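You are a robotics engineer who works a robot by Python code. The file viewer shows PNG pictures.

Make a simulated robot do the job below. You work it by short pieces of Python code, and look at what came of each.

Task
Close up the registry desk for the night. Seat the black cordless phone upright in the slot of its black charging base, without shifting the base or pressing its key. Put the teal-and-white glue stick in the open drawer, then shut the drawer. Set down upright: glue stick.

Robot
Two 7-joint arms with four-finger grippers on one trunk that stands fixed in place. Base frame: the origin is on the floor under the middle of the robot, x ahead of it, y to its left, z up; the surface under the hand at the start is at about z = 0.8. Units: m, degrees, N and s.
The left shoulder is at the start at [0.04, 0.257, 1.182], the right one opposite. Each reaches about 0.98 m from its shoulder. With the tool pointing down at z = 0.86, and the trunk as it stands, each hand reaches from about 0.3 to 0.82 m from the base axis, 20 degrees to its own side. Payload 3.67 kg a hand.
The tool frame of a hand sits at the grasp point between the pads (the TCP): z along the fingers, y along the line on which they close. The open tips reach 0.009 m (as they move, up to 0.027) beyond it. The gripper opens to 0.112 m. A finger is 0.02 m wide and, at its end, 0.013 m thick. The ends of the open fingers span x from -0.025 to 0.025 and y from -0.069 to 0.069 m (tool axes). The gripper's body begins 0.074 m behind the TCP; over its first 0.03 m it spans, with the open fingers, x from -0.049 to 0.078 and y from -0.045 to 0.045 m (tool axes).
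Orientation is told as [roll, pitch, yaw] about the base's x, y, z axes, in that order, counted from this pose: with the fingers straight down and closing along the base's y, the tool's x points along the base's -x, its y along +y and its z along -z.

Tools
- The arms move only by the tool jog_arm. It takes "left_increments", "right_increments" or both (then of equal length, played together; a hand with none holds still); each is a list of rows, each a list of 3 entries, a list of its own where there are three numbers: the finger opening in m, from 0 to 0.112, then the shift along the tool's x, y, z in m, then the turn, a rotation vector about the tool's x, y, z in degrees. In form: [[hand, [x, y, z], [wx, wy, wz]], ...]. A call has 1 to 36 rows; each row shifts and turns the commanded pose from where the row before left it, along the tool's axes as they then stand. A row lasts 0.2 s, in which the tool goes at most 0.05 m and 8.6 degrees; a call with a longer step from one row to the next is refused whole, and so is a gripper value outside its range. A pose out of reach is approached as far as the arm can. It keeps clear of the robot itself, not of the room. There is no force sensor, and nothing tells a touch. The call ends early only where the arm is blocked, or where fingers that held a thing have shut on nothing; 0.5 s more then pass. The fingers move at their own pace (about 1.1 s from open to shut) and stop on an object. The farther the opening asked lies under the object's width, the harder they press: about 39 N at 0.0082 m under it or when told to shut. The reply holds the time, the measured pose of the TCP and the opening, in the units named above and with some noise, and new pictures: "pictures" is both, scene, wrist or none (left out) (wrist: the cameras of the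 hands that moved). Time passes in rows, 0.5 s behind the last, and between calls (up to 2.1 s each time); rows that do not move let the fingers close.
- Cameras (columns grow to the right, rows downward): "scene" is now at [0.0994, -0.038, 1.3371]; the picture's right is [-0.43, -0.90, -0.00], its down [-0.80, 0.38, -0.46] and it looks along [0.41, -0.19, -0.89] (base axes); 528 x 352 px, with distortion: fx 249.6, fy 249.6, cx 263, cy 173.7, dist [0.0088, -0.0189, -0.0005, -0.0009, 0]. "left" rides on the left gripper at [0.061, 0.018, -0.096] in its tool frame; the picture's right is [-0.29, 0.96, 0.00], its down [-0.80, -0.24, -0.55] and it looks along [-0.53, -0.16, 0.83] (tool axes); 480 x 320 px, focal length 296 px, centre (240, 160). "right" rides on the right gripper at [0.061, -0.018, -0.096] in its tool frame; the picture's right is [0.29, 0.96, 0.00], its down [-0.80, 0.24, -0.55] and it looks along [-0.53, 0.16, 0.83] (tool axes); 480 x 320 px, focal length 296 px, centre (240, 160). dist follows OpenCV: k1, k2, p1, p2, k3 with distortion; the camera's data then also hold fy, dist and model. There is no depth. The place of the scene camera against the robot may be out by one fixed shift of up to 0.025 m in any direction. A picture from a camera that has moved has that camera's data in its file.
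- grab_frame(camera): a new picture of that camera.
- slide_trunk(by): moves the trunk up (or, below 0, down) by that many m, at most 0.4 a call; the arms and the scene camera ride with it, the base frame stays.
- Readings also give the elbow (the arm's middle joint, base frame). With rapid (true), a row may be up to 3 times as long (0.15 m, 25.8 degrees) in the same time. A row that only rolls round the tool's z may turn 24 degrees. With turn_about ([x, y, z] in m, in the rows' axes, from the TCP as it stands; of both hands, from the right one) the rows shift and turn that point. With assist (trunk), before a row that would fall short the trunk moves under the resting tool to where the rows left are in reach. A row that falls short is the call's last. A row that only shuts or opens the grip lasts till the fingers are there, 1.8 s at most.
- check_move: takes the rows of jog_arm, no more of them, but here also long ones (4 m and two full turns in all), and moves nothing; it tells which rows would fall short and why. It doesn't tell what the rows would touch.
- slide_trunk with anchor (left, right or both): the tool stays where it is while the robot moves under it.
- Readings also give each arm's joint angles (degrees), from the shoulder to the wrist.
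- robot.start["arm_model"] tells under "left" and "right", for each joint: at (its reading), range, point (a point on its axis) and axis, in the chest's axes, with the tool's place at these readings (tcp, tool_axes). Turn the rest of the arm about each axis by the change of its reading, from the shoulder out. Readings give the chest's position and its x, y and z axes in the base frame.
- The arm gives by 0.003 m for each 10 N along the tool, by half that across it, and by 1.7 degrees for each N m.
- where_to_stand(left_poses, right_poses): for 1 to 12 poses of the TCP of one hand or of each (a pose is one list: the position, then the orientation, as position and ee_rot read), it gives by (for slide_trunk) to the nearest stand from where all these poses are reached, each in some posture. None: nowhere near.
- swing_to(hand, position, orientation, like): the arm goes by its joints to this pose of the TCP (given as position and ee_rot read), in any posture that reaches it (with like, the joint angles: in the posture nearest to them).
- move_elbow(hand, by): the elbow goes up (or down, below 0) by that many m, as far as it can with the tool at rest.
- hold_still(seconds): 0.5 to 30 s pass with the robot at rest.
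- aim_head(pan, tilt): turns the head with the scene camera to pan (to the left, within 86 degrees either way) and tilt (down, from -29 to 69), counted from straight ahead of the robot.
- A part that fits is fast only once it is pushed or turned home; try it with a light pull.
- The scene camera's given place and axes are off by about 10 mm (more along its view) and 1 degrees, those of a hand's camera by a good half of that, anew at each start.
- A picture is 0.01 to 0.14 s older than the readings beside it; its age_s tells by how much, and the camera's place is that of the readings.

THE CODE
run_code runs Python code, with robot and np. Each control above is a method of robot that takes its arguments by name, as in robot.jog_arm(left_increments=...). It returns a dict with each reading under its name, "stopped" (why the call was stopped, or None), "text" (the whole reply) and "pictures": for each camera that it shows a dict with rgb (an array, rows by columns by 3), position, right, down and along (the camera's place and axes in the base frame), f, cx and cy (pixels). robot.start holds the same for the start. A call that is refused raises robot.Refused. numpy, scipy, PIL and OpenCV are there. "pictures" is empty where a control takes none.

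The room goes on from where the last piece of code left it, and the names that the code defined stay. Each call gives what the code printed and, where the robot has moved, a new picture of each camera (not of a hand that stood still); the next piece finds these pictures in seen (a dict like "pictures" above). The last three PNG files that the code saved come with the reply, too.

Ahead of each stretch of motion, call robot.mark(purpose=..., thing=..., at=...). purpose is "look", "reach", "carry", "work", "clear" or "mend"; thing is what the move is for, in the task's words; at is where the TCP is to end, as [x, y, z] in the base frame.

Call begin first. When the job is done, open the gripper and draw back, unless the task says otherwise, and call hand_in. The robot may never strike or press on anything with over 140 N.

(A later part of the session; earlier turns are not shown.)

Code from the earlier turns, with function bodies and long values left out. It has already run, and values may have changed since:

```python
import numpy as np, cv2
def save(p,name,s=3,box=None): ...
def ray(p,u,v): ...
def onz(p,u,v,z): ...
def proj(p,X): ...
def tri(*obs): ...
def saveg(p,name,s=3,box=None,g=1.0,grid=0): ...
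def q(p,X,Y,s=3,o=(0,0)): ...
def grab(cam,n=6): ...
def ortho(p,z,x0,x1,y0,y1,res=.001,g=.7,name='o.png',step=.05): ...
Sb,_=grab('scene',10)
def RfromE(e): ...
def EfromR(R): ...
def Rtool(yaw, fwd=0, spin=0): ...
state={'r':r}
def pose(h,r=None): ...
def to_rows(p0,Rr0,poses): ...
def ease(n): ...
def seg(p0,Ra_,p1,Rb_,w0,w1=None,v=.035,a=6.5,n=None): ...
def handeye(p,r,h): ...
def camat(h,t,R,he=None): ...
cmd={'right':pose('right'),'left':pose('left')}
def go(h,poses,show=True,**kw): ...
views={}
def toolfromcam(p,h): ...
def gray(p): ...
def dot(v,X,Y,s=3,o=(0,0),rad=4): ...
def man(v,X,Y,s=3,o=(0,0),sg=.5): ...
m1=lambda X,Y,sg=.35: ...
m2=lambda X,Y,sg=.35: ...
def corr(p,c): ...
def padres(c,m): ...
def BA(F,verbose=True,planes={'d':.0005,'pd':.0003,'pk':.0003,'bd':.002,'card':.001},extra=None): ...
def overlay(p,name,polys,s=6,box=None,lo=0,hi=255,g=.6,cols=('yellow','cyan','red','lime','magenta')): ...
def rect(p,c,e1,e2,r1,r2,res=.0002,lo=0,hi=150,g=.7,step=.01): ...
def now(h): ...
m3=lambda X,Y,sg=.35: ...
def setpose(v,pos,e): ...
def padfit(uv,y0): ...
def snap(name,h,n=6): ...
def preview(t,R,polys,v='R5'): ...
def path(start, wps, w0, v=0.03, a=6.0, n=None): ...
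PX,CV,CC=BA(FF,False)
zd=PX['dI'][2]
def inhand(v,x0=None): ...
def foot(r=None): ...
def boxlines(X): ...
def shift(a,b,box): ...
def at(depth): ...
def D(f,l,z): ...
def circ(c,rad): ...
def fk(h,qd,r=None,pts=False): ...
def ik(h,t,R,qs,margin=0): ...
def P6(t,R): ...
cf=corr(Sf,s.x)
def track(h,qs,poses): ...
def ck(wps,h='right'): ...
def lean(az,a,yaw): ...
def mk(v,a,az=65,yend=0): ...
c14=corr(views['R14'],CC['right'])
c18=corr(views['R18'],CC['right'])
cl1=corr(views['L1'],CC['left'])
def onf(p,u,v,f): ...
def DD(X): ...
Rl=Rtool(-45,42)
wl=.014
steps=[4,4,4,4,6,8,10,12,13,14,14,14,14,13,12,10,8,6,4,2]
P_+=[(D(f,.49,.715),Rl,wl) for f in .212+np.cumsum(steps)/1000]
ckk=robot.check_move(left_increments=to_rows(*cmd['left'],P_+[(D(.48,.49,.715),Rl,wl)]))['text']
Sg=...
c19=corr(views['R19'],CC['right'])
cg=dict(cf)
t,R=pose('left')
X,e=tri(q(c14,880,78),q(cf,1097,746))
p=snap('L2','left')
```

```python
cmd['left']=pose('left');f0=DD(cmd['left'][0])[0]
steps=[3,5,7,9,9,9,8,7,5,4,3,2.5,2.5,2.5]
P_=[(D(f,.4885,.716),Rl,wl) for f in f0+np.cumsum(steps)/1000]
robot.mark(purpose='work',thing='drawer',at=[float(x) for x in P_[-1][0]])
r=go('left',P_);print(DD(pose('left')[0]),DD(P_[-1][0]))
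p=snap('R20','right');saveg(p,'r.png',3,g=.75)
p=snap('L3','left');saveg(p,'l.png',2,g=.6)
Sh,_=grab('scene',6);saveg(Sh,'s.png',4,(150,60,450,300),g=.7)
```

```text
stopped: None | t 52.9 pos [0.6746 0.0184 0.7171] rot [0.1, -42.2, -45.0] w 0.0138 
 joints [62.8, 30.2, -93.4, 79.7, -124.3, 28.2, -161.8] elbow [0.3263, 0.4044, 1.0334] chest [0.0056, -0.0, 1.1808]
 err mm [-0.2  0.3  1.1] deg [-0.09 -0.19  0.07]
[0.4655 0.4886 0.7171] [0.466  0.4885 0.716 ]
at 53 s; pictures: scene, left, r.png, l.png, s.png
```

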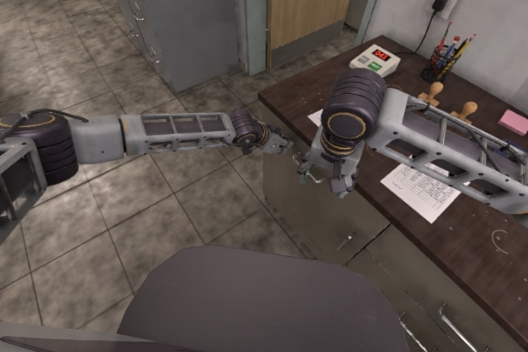

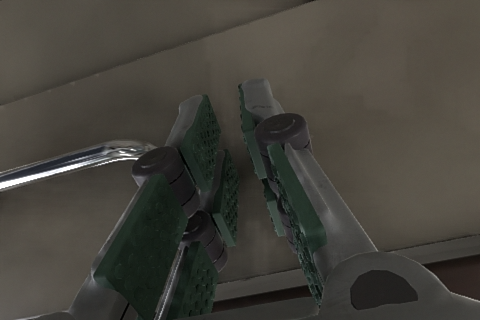

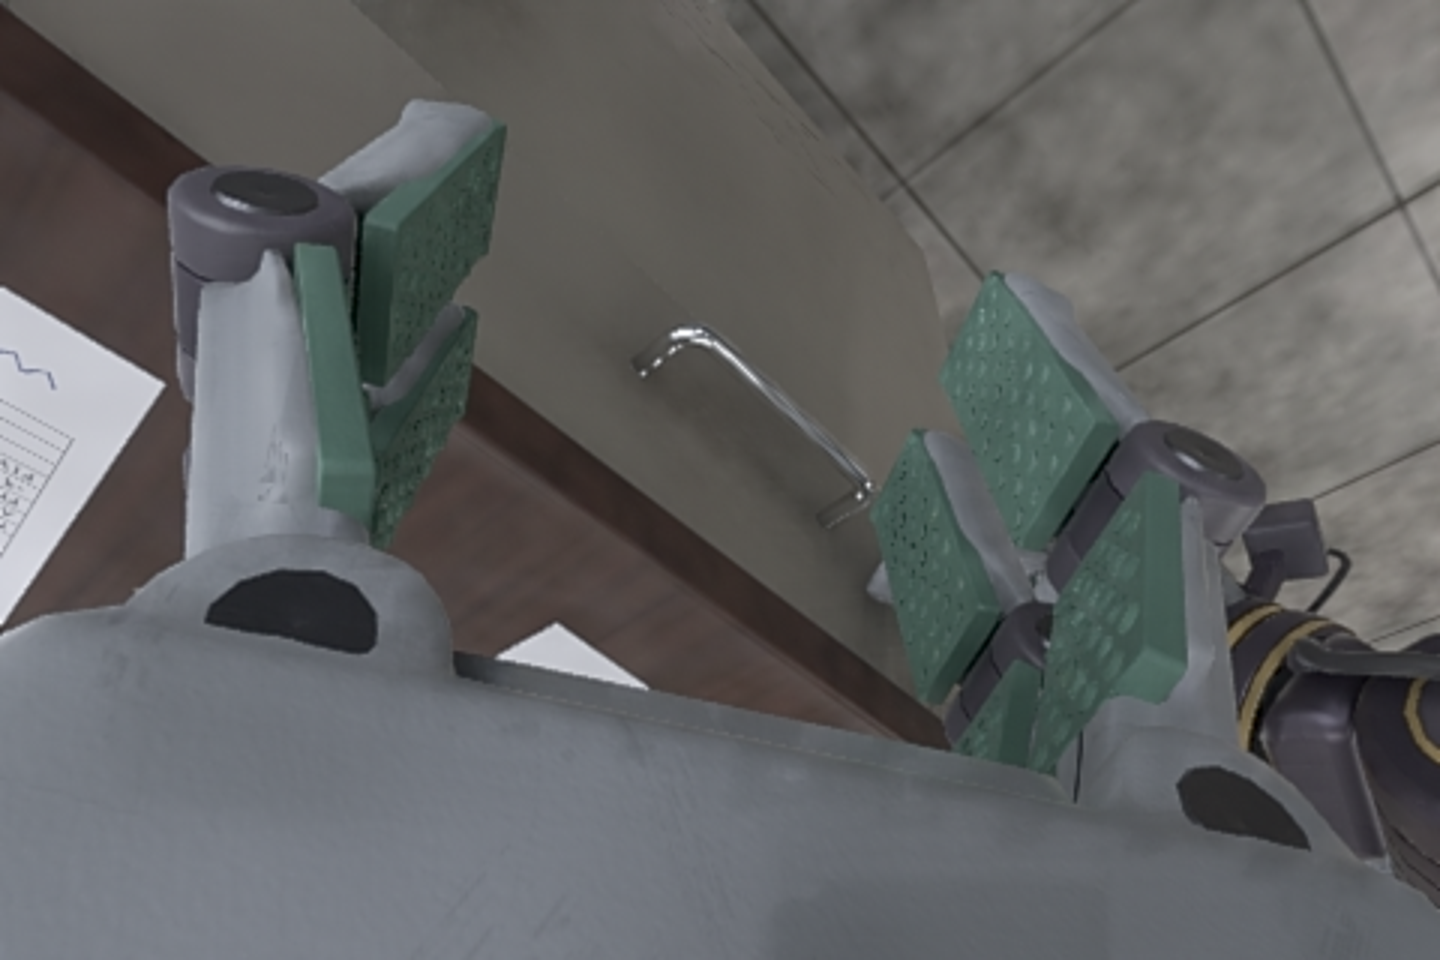

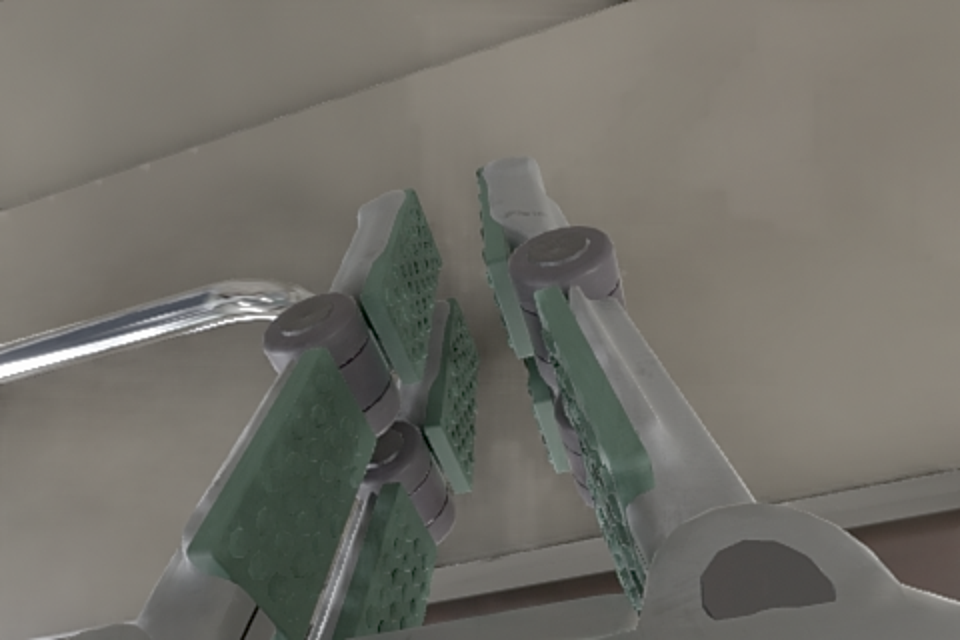

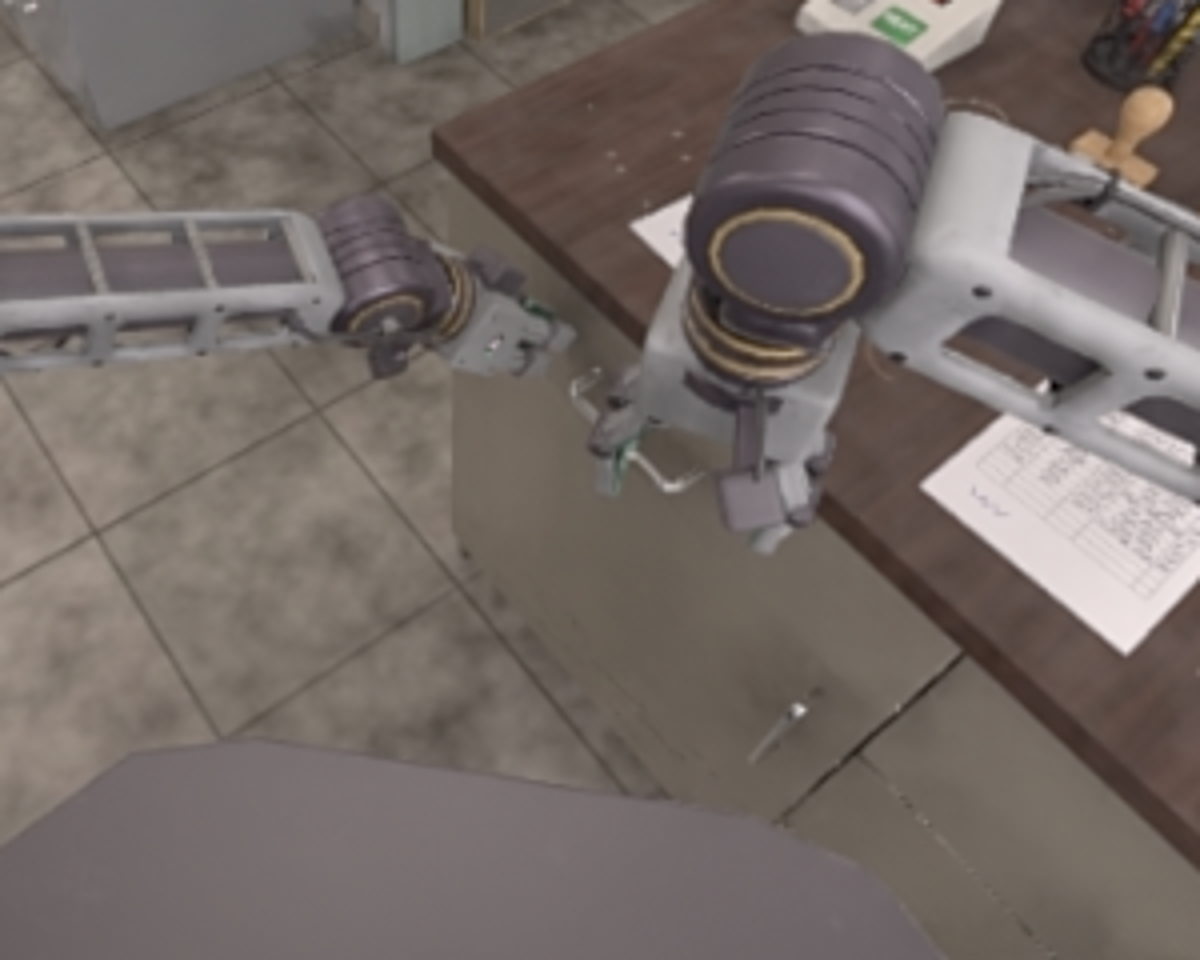

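```python
prev=views['R20'];fc=DD(cmd['left'][0])[0]
for i in range(3):
    P_=[(D(fc+d,.4885,.716),Rl,wl) for d in(.0025,.005)];fc+=.005
    r=go('left',P_);fm=DD(pose('left')[0])[0]
    p=snap('R21','right');s1=shift(prev,p,(200,100,280,170))[1];s0=shift(prev,p,(2,85,54,170))[1]
    print('cmd',fc,'meas',fm,'handle shift',s1-s0);prev=p
    if fc-fm>.002 or np.linalg.norm(s1-s0)<2.2:break
saveg(p,'r.png',3,g=.75)
p=snap('L4','left');saveg(p,'l.png',2,g=.6)
Sh,_=grab('scene',6);saveg(Sh,'s.png',4,(150,60,450,300),g=.7)
```

```text
stopped: None | t 53.6 pos [0.6779 0.0142 0.7174] rot [0.1, -42.3, -45.0] w 0.0138 
 joints [62.9, 29.5, -93.4, 78.8, -124.0, 28.0, -162.1] elbow [0.3239, 0.4027, 1.0344] chest [0.0055, -0.0, 1.1809]
 err mm [-0.5 -0.3  1.4] deg [-0.16 -0.26  0.07]
cmd 0.47095446752703535 meas 0.47084183431638826 handle shift [-2.5358  1.9805]
stopped: None | t 54.4 pos [0.6806 0.0127 0.715 ] rot [0.0, -42.3, -45.0] w 0.0138 
 joints [63.1, 28.7, -93.6, 77.7, -123.0, 27.9, -162.9] elbow [0.3292, 0.3995, 1.0346] chest [0.0051, -0.0005, 1.1815]
 err mm [-1.3  1.7 -1. ] deg [-0.21 -0.21  0.  ]
cmd 0.47595446752703535 meas 0.4738143337337896 handle shift [-2.2008  1.5515]
at 54 s; pictures: scene, left, r.png, l.png, s.png
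```

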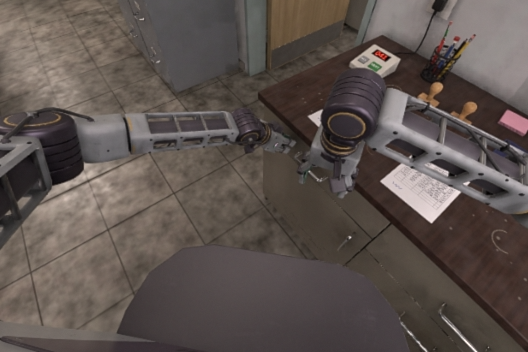

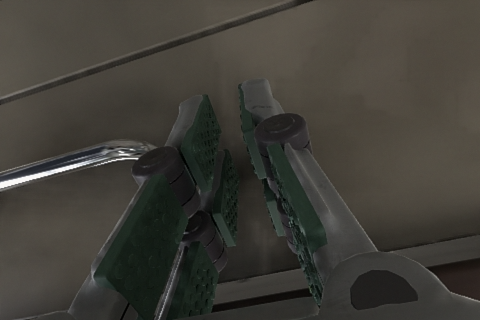

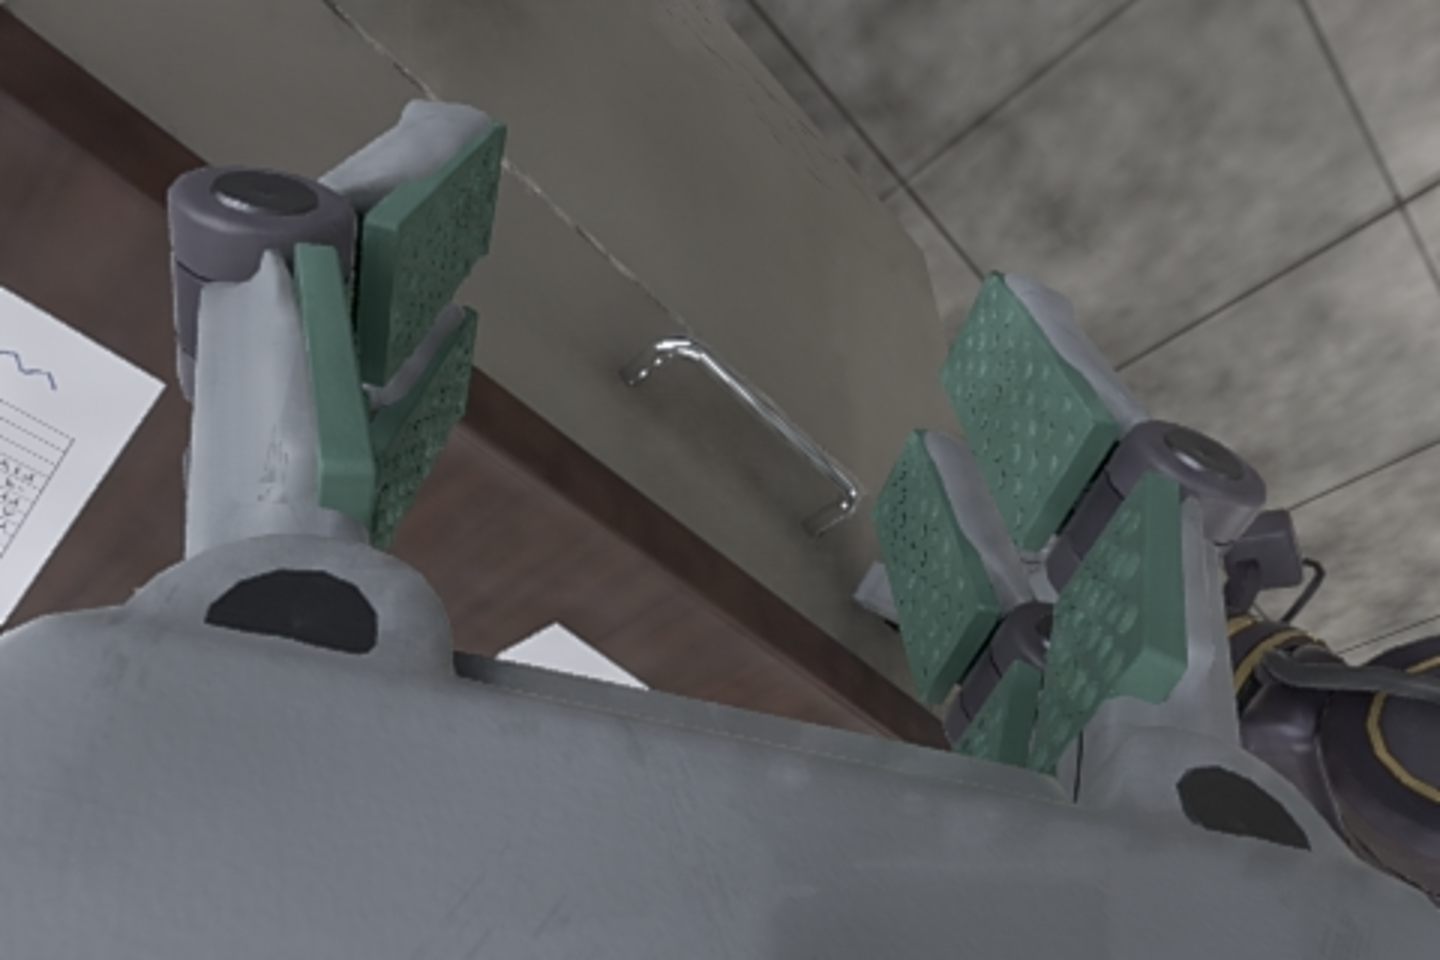

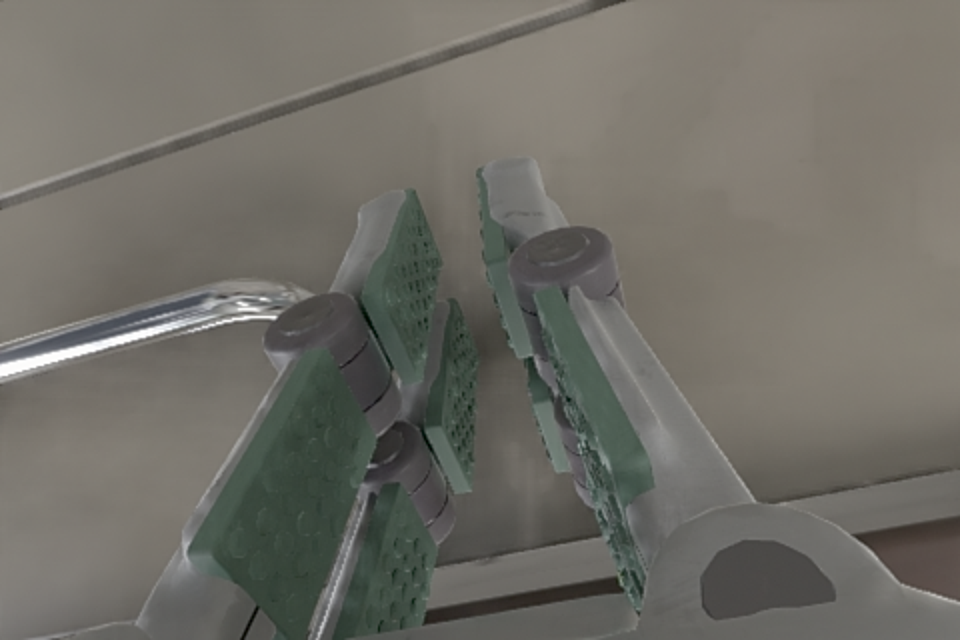

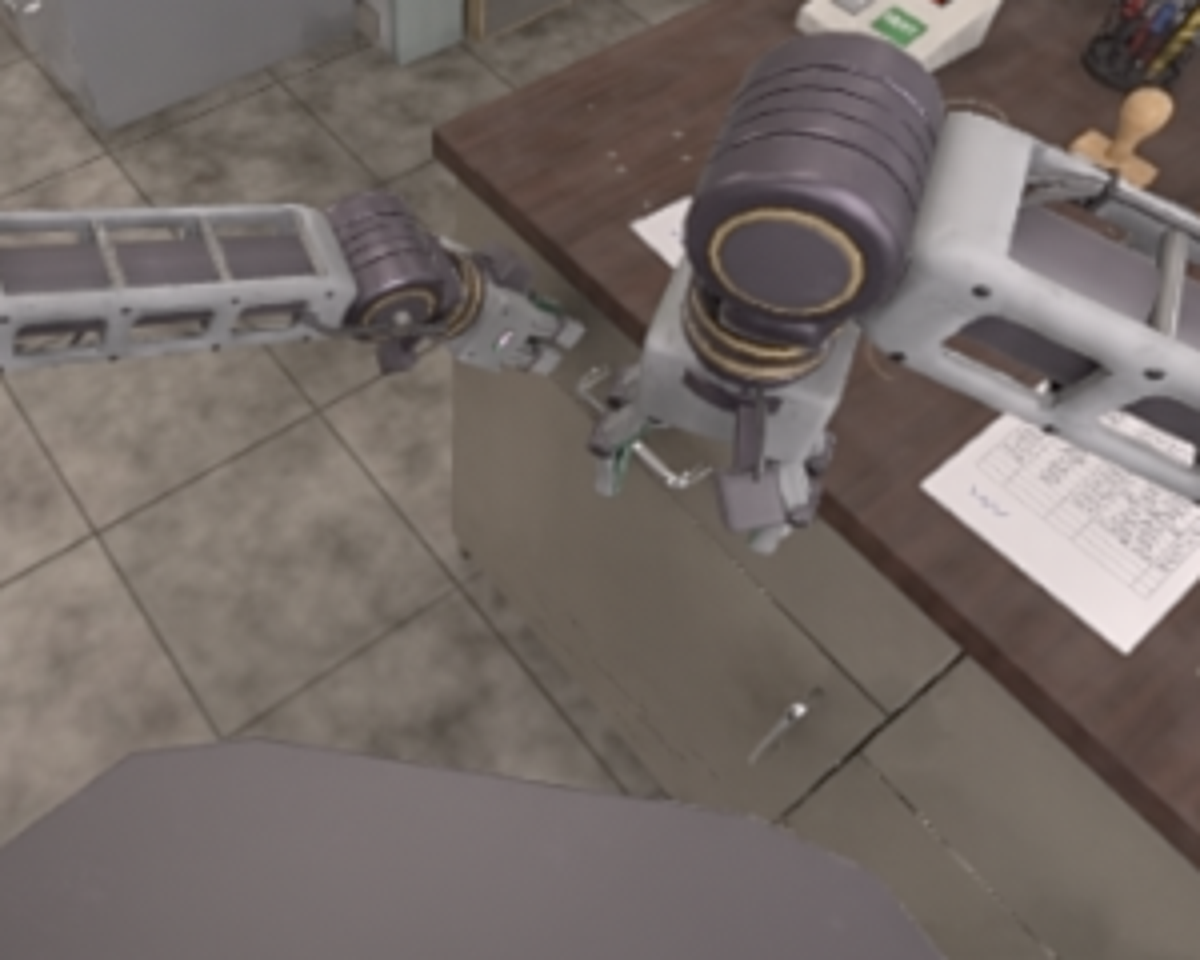

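```python
prev=views['R21']
r=go('left',[(D(fc+.0025,.4885,.716),Rl,wl)]);print(DD(pose('left')[0]))
p=snap('R22','right');print('handle shift',shift(prev,p,(200,100,280,170))[1]-shift(prev,p,(2,85,54,170))[1])
mv=np.linalg.norm(shift(prev,p,(200,100,280,170))[1]-shift(prev,p,(2,85,54,170))[1])
if mv<.8:
    endp=D(.32,.50,.79)
    robot.mark(purpose='clear',thing='drawer',at=[float(x) for x in endp])
    r=go('left',path(cmd['left'],[(D(.42,.49,.725),Rl,wl),(endp,Rl,.08)],wl,v=.025))
    p=snap('R23','right');print('handle shift after release',shift(prev,p,(200,100,280,170))[1]-shift(prev,p,(2,85,54,170))[1])
saveg(p,'r.png',2,g=.75)
Sh,_=grab('scene',6);saveg(Sh,'s.png',3,g=.7)
```

```text
stopped: None | t 54.7 pos [0.6806 0.0127 0.7151] rot [0.0, -42.2, -45.0] w 0.0138 
 joints [63.2, 28.7, -93.6, 77.7, -122.7, 28.0, -163.1] elbow [0.3292, 0.3995, 1.0346] chest [0.0051, -0.0004, 1.1814]
 err mm [-3.1  3.4 -0.9] deg [-0.14 -0.14  0.  ]
[0.4738 0.4888 0.7151]
handle shift [0.3551 0.0489]
stopped: None | t 56.8 pos [0.5797 0.1281 0.7903] rot [0.1, -42.1, -45.1] w 0.08 
 joints [64.4, 56.9, -92.2, 110.0, -127.5, 32.3, -158.3] elbow [0.2376, 0.5341, 1.0863] chest [0.0045, 0.0012, 1.1809]
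 err mm [ 0.3 -1.   0.3] deg [-0.02 -0.12 -0.03]
handle shift after release [0.3228 0.1764]
at 57 s; pictures: scene, left, r.png, s.png
```

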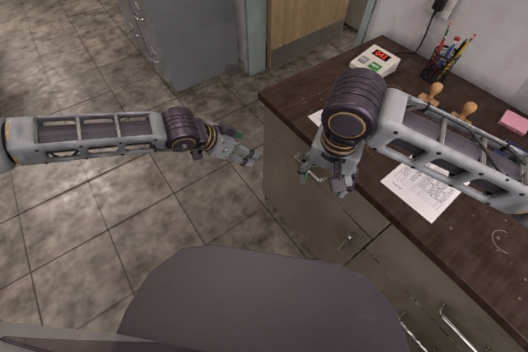

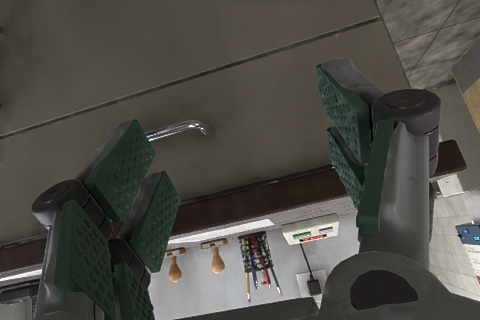

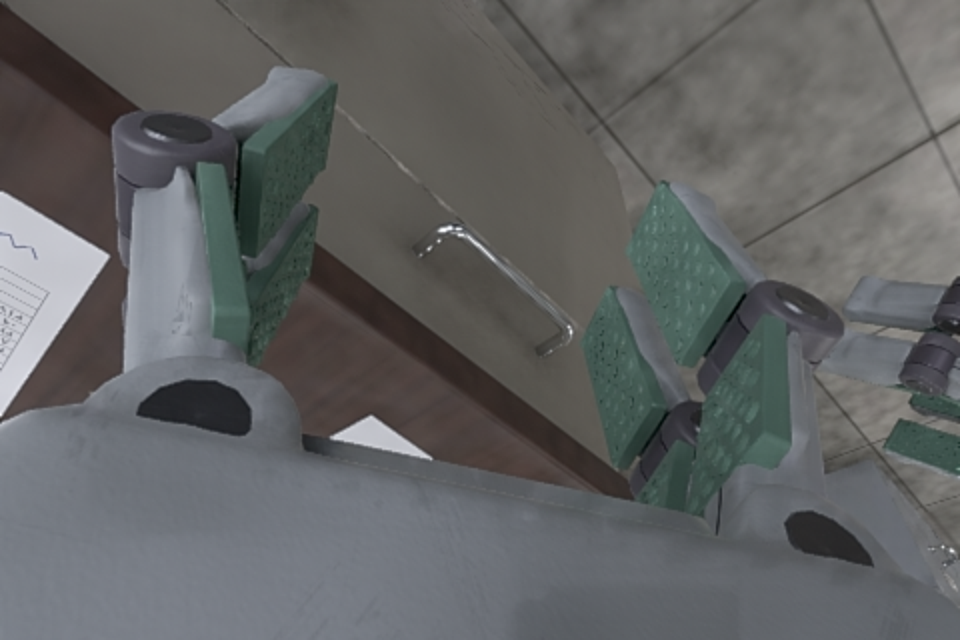

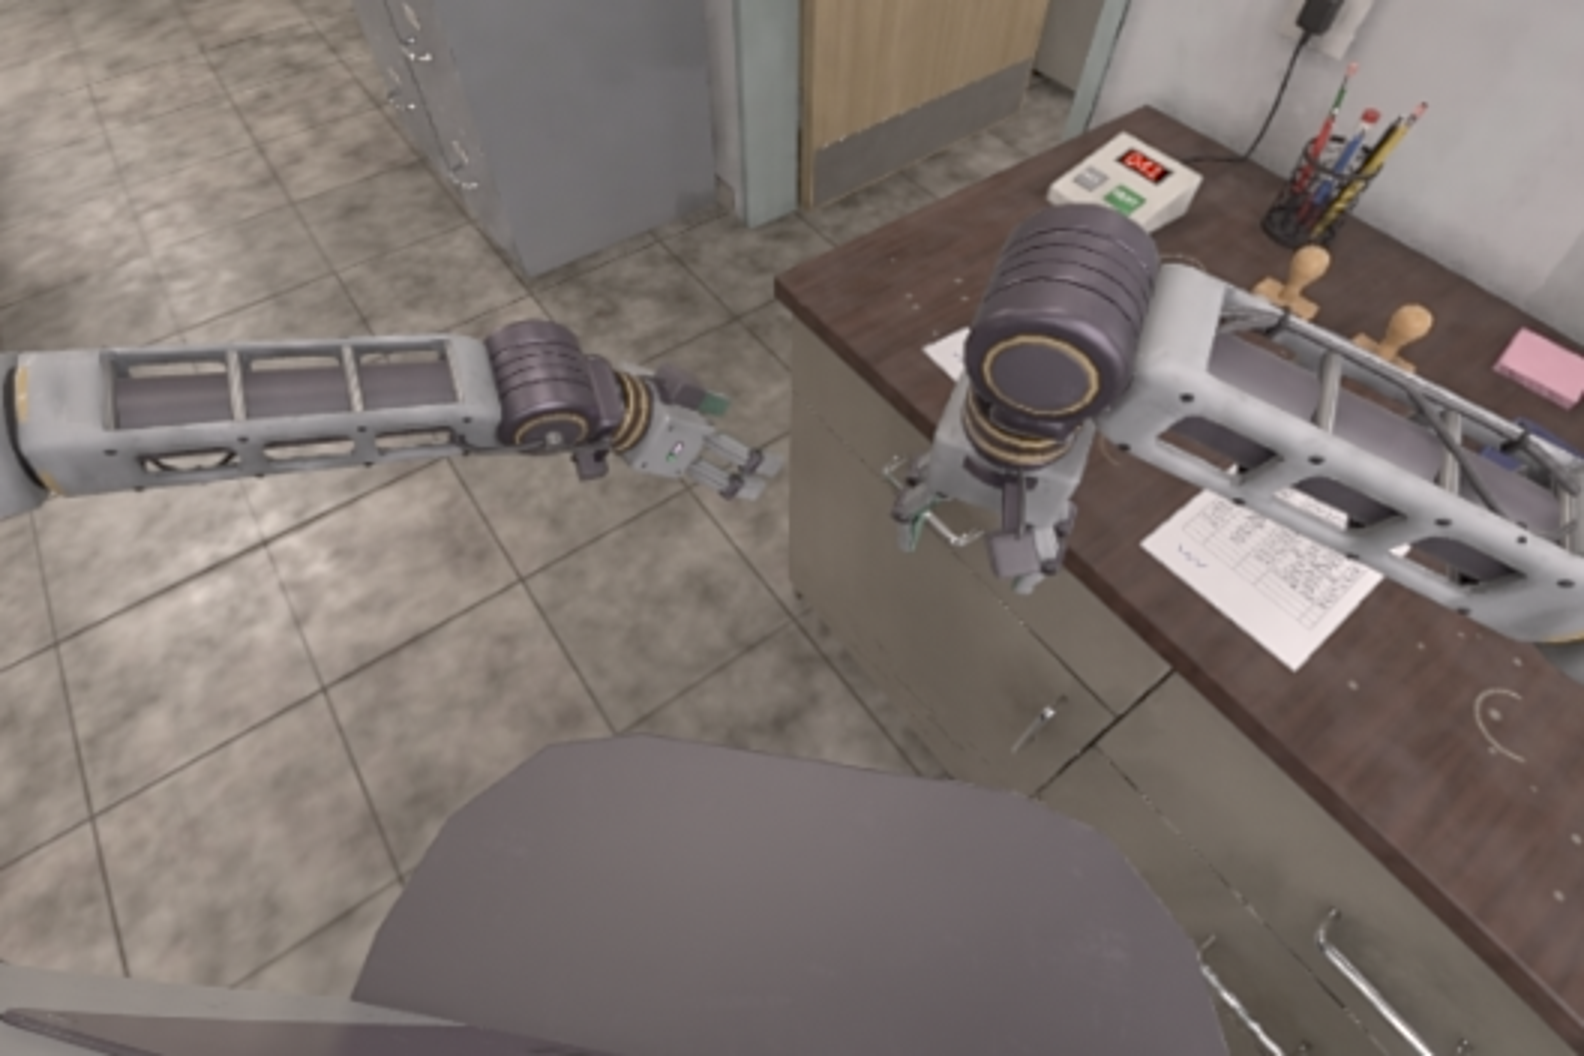

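```python
robot.mark(purpose='look',thing='black cordless phone in its base',at=[float(x) for x in pose('right')[0]])
r=robot.aim_head(pan=-35,tilt=45);state['r']=r
Si,_=grab('scene',6);saveg(Si,'s.png',3,g=.65)
```

```text
at 58 s; pictures: scene, s.png
```

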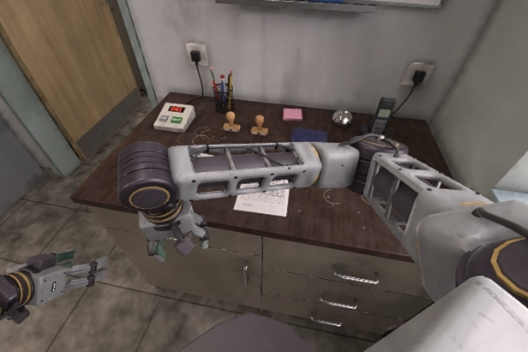

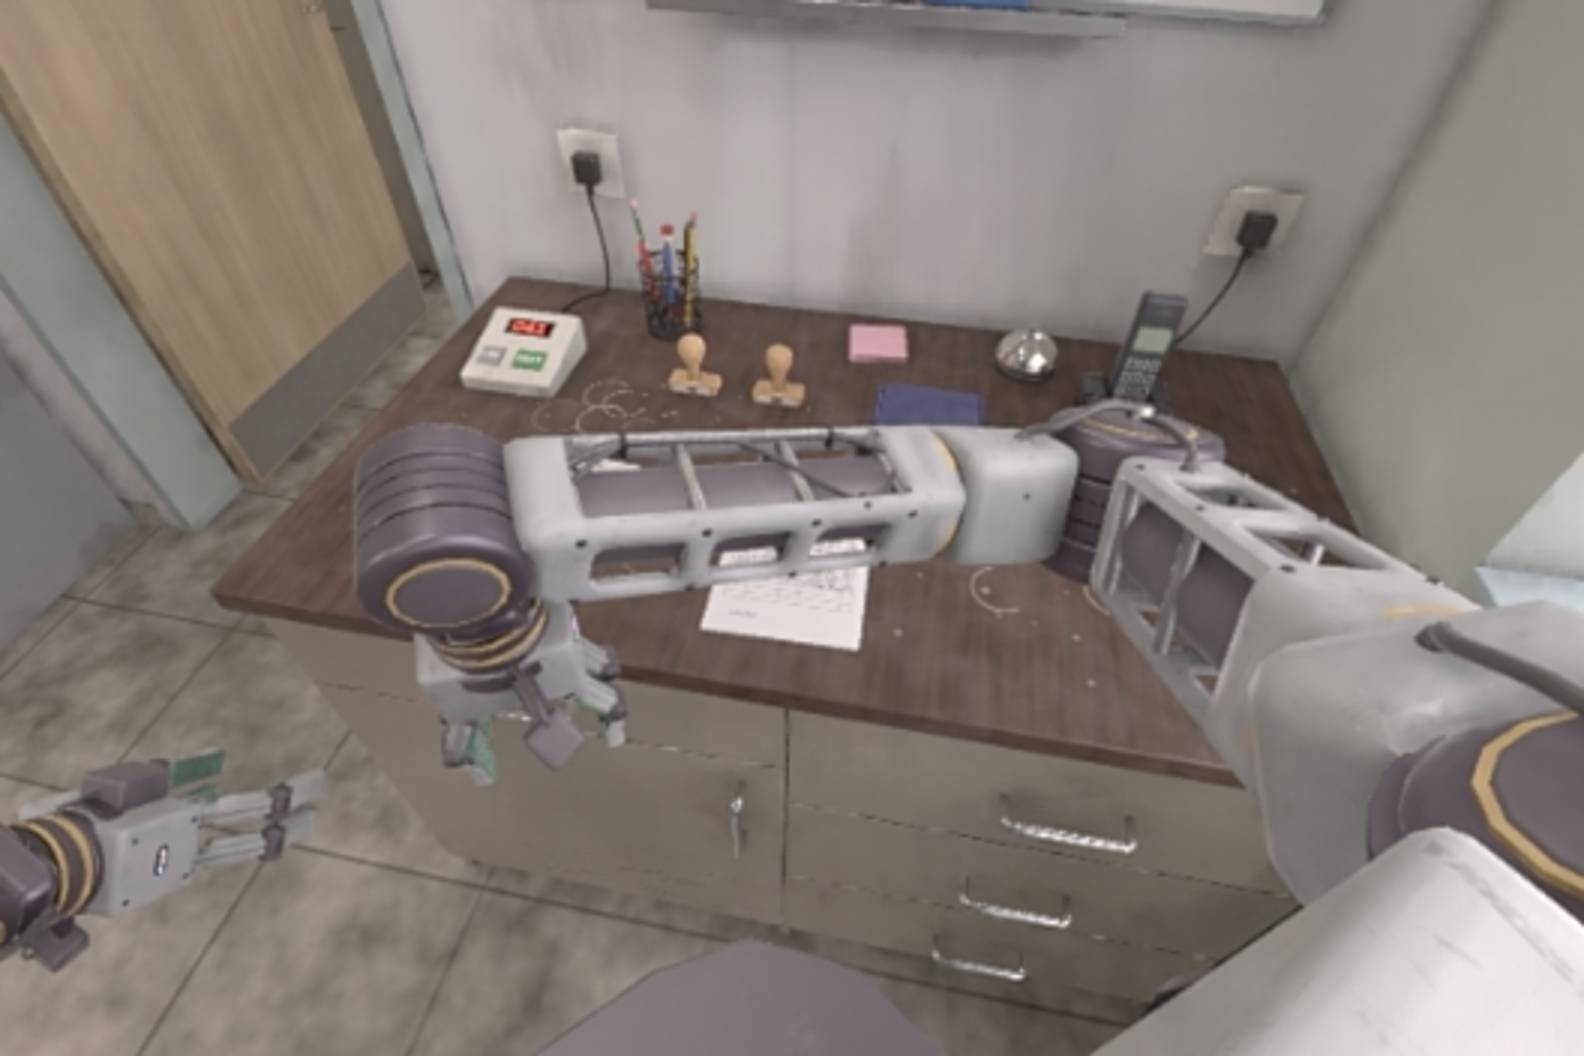

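Request:
hand_in()

```text
Handed in.
```

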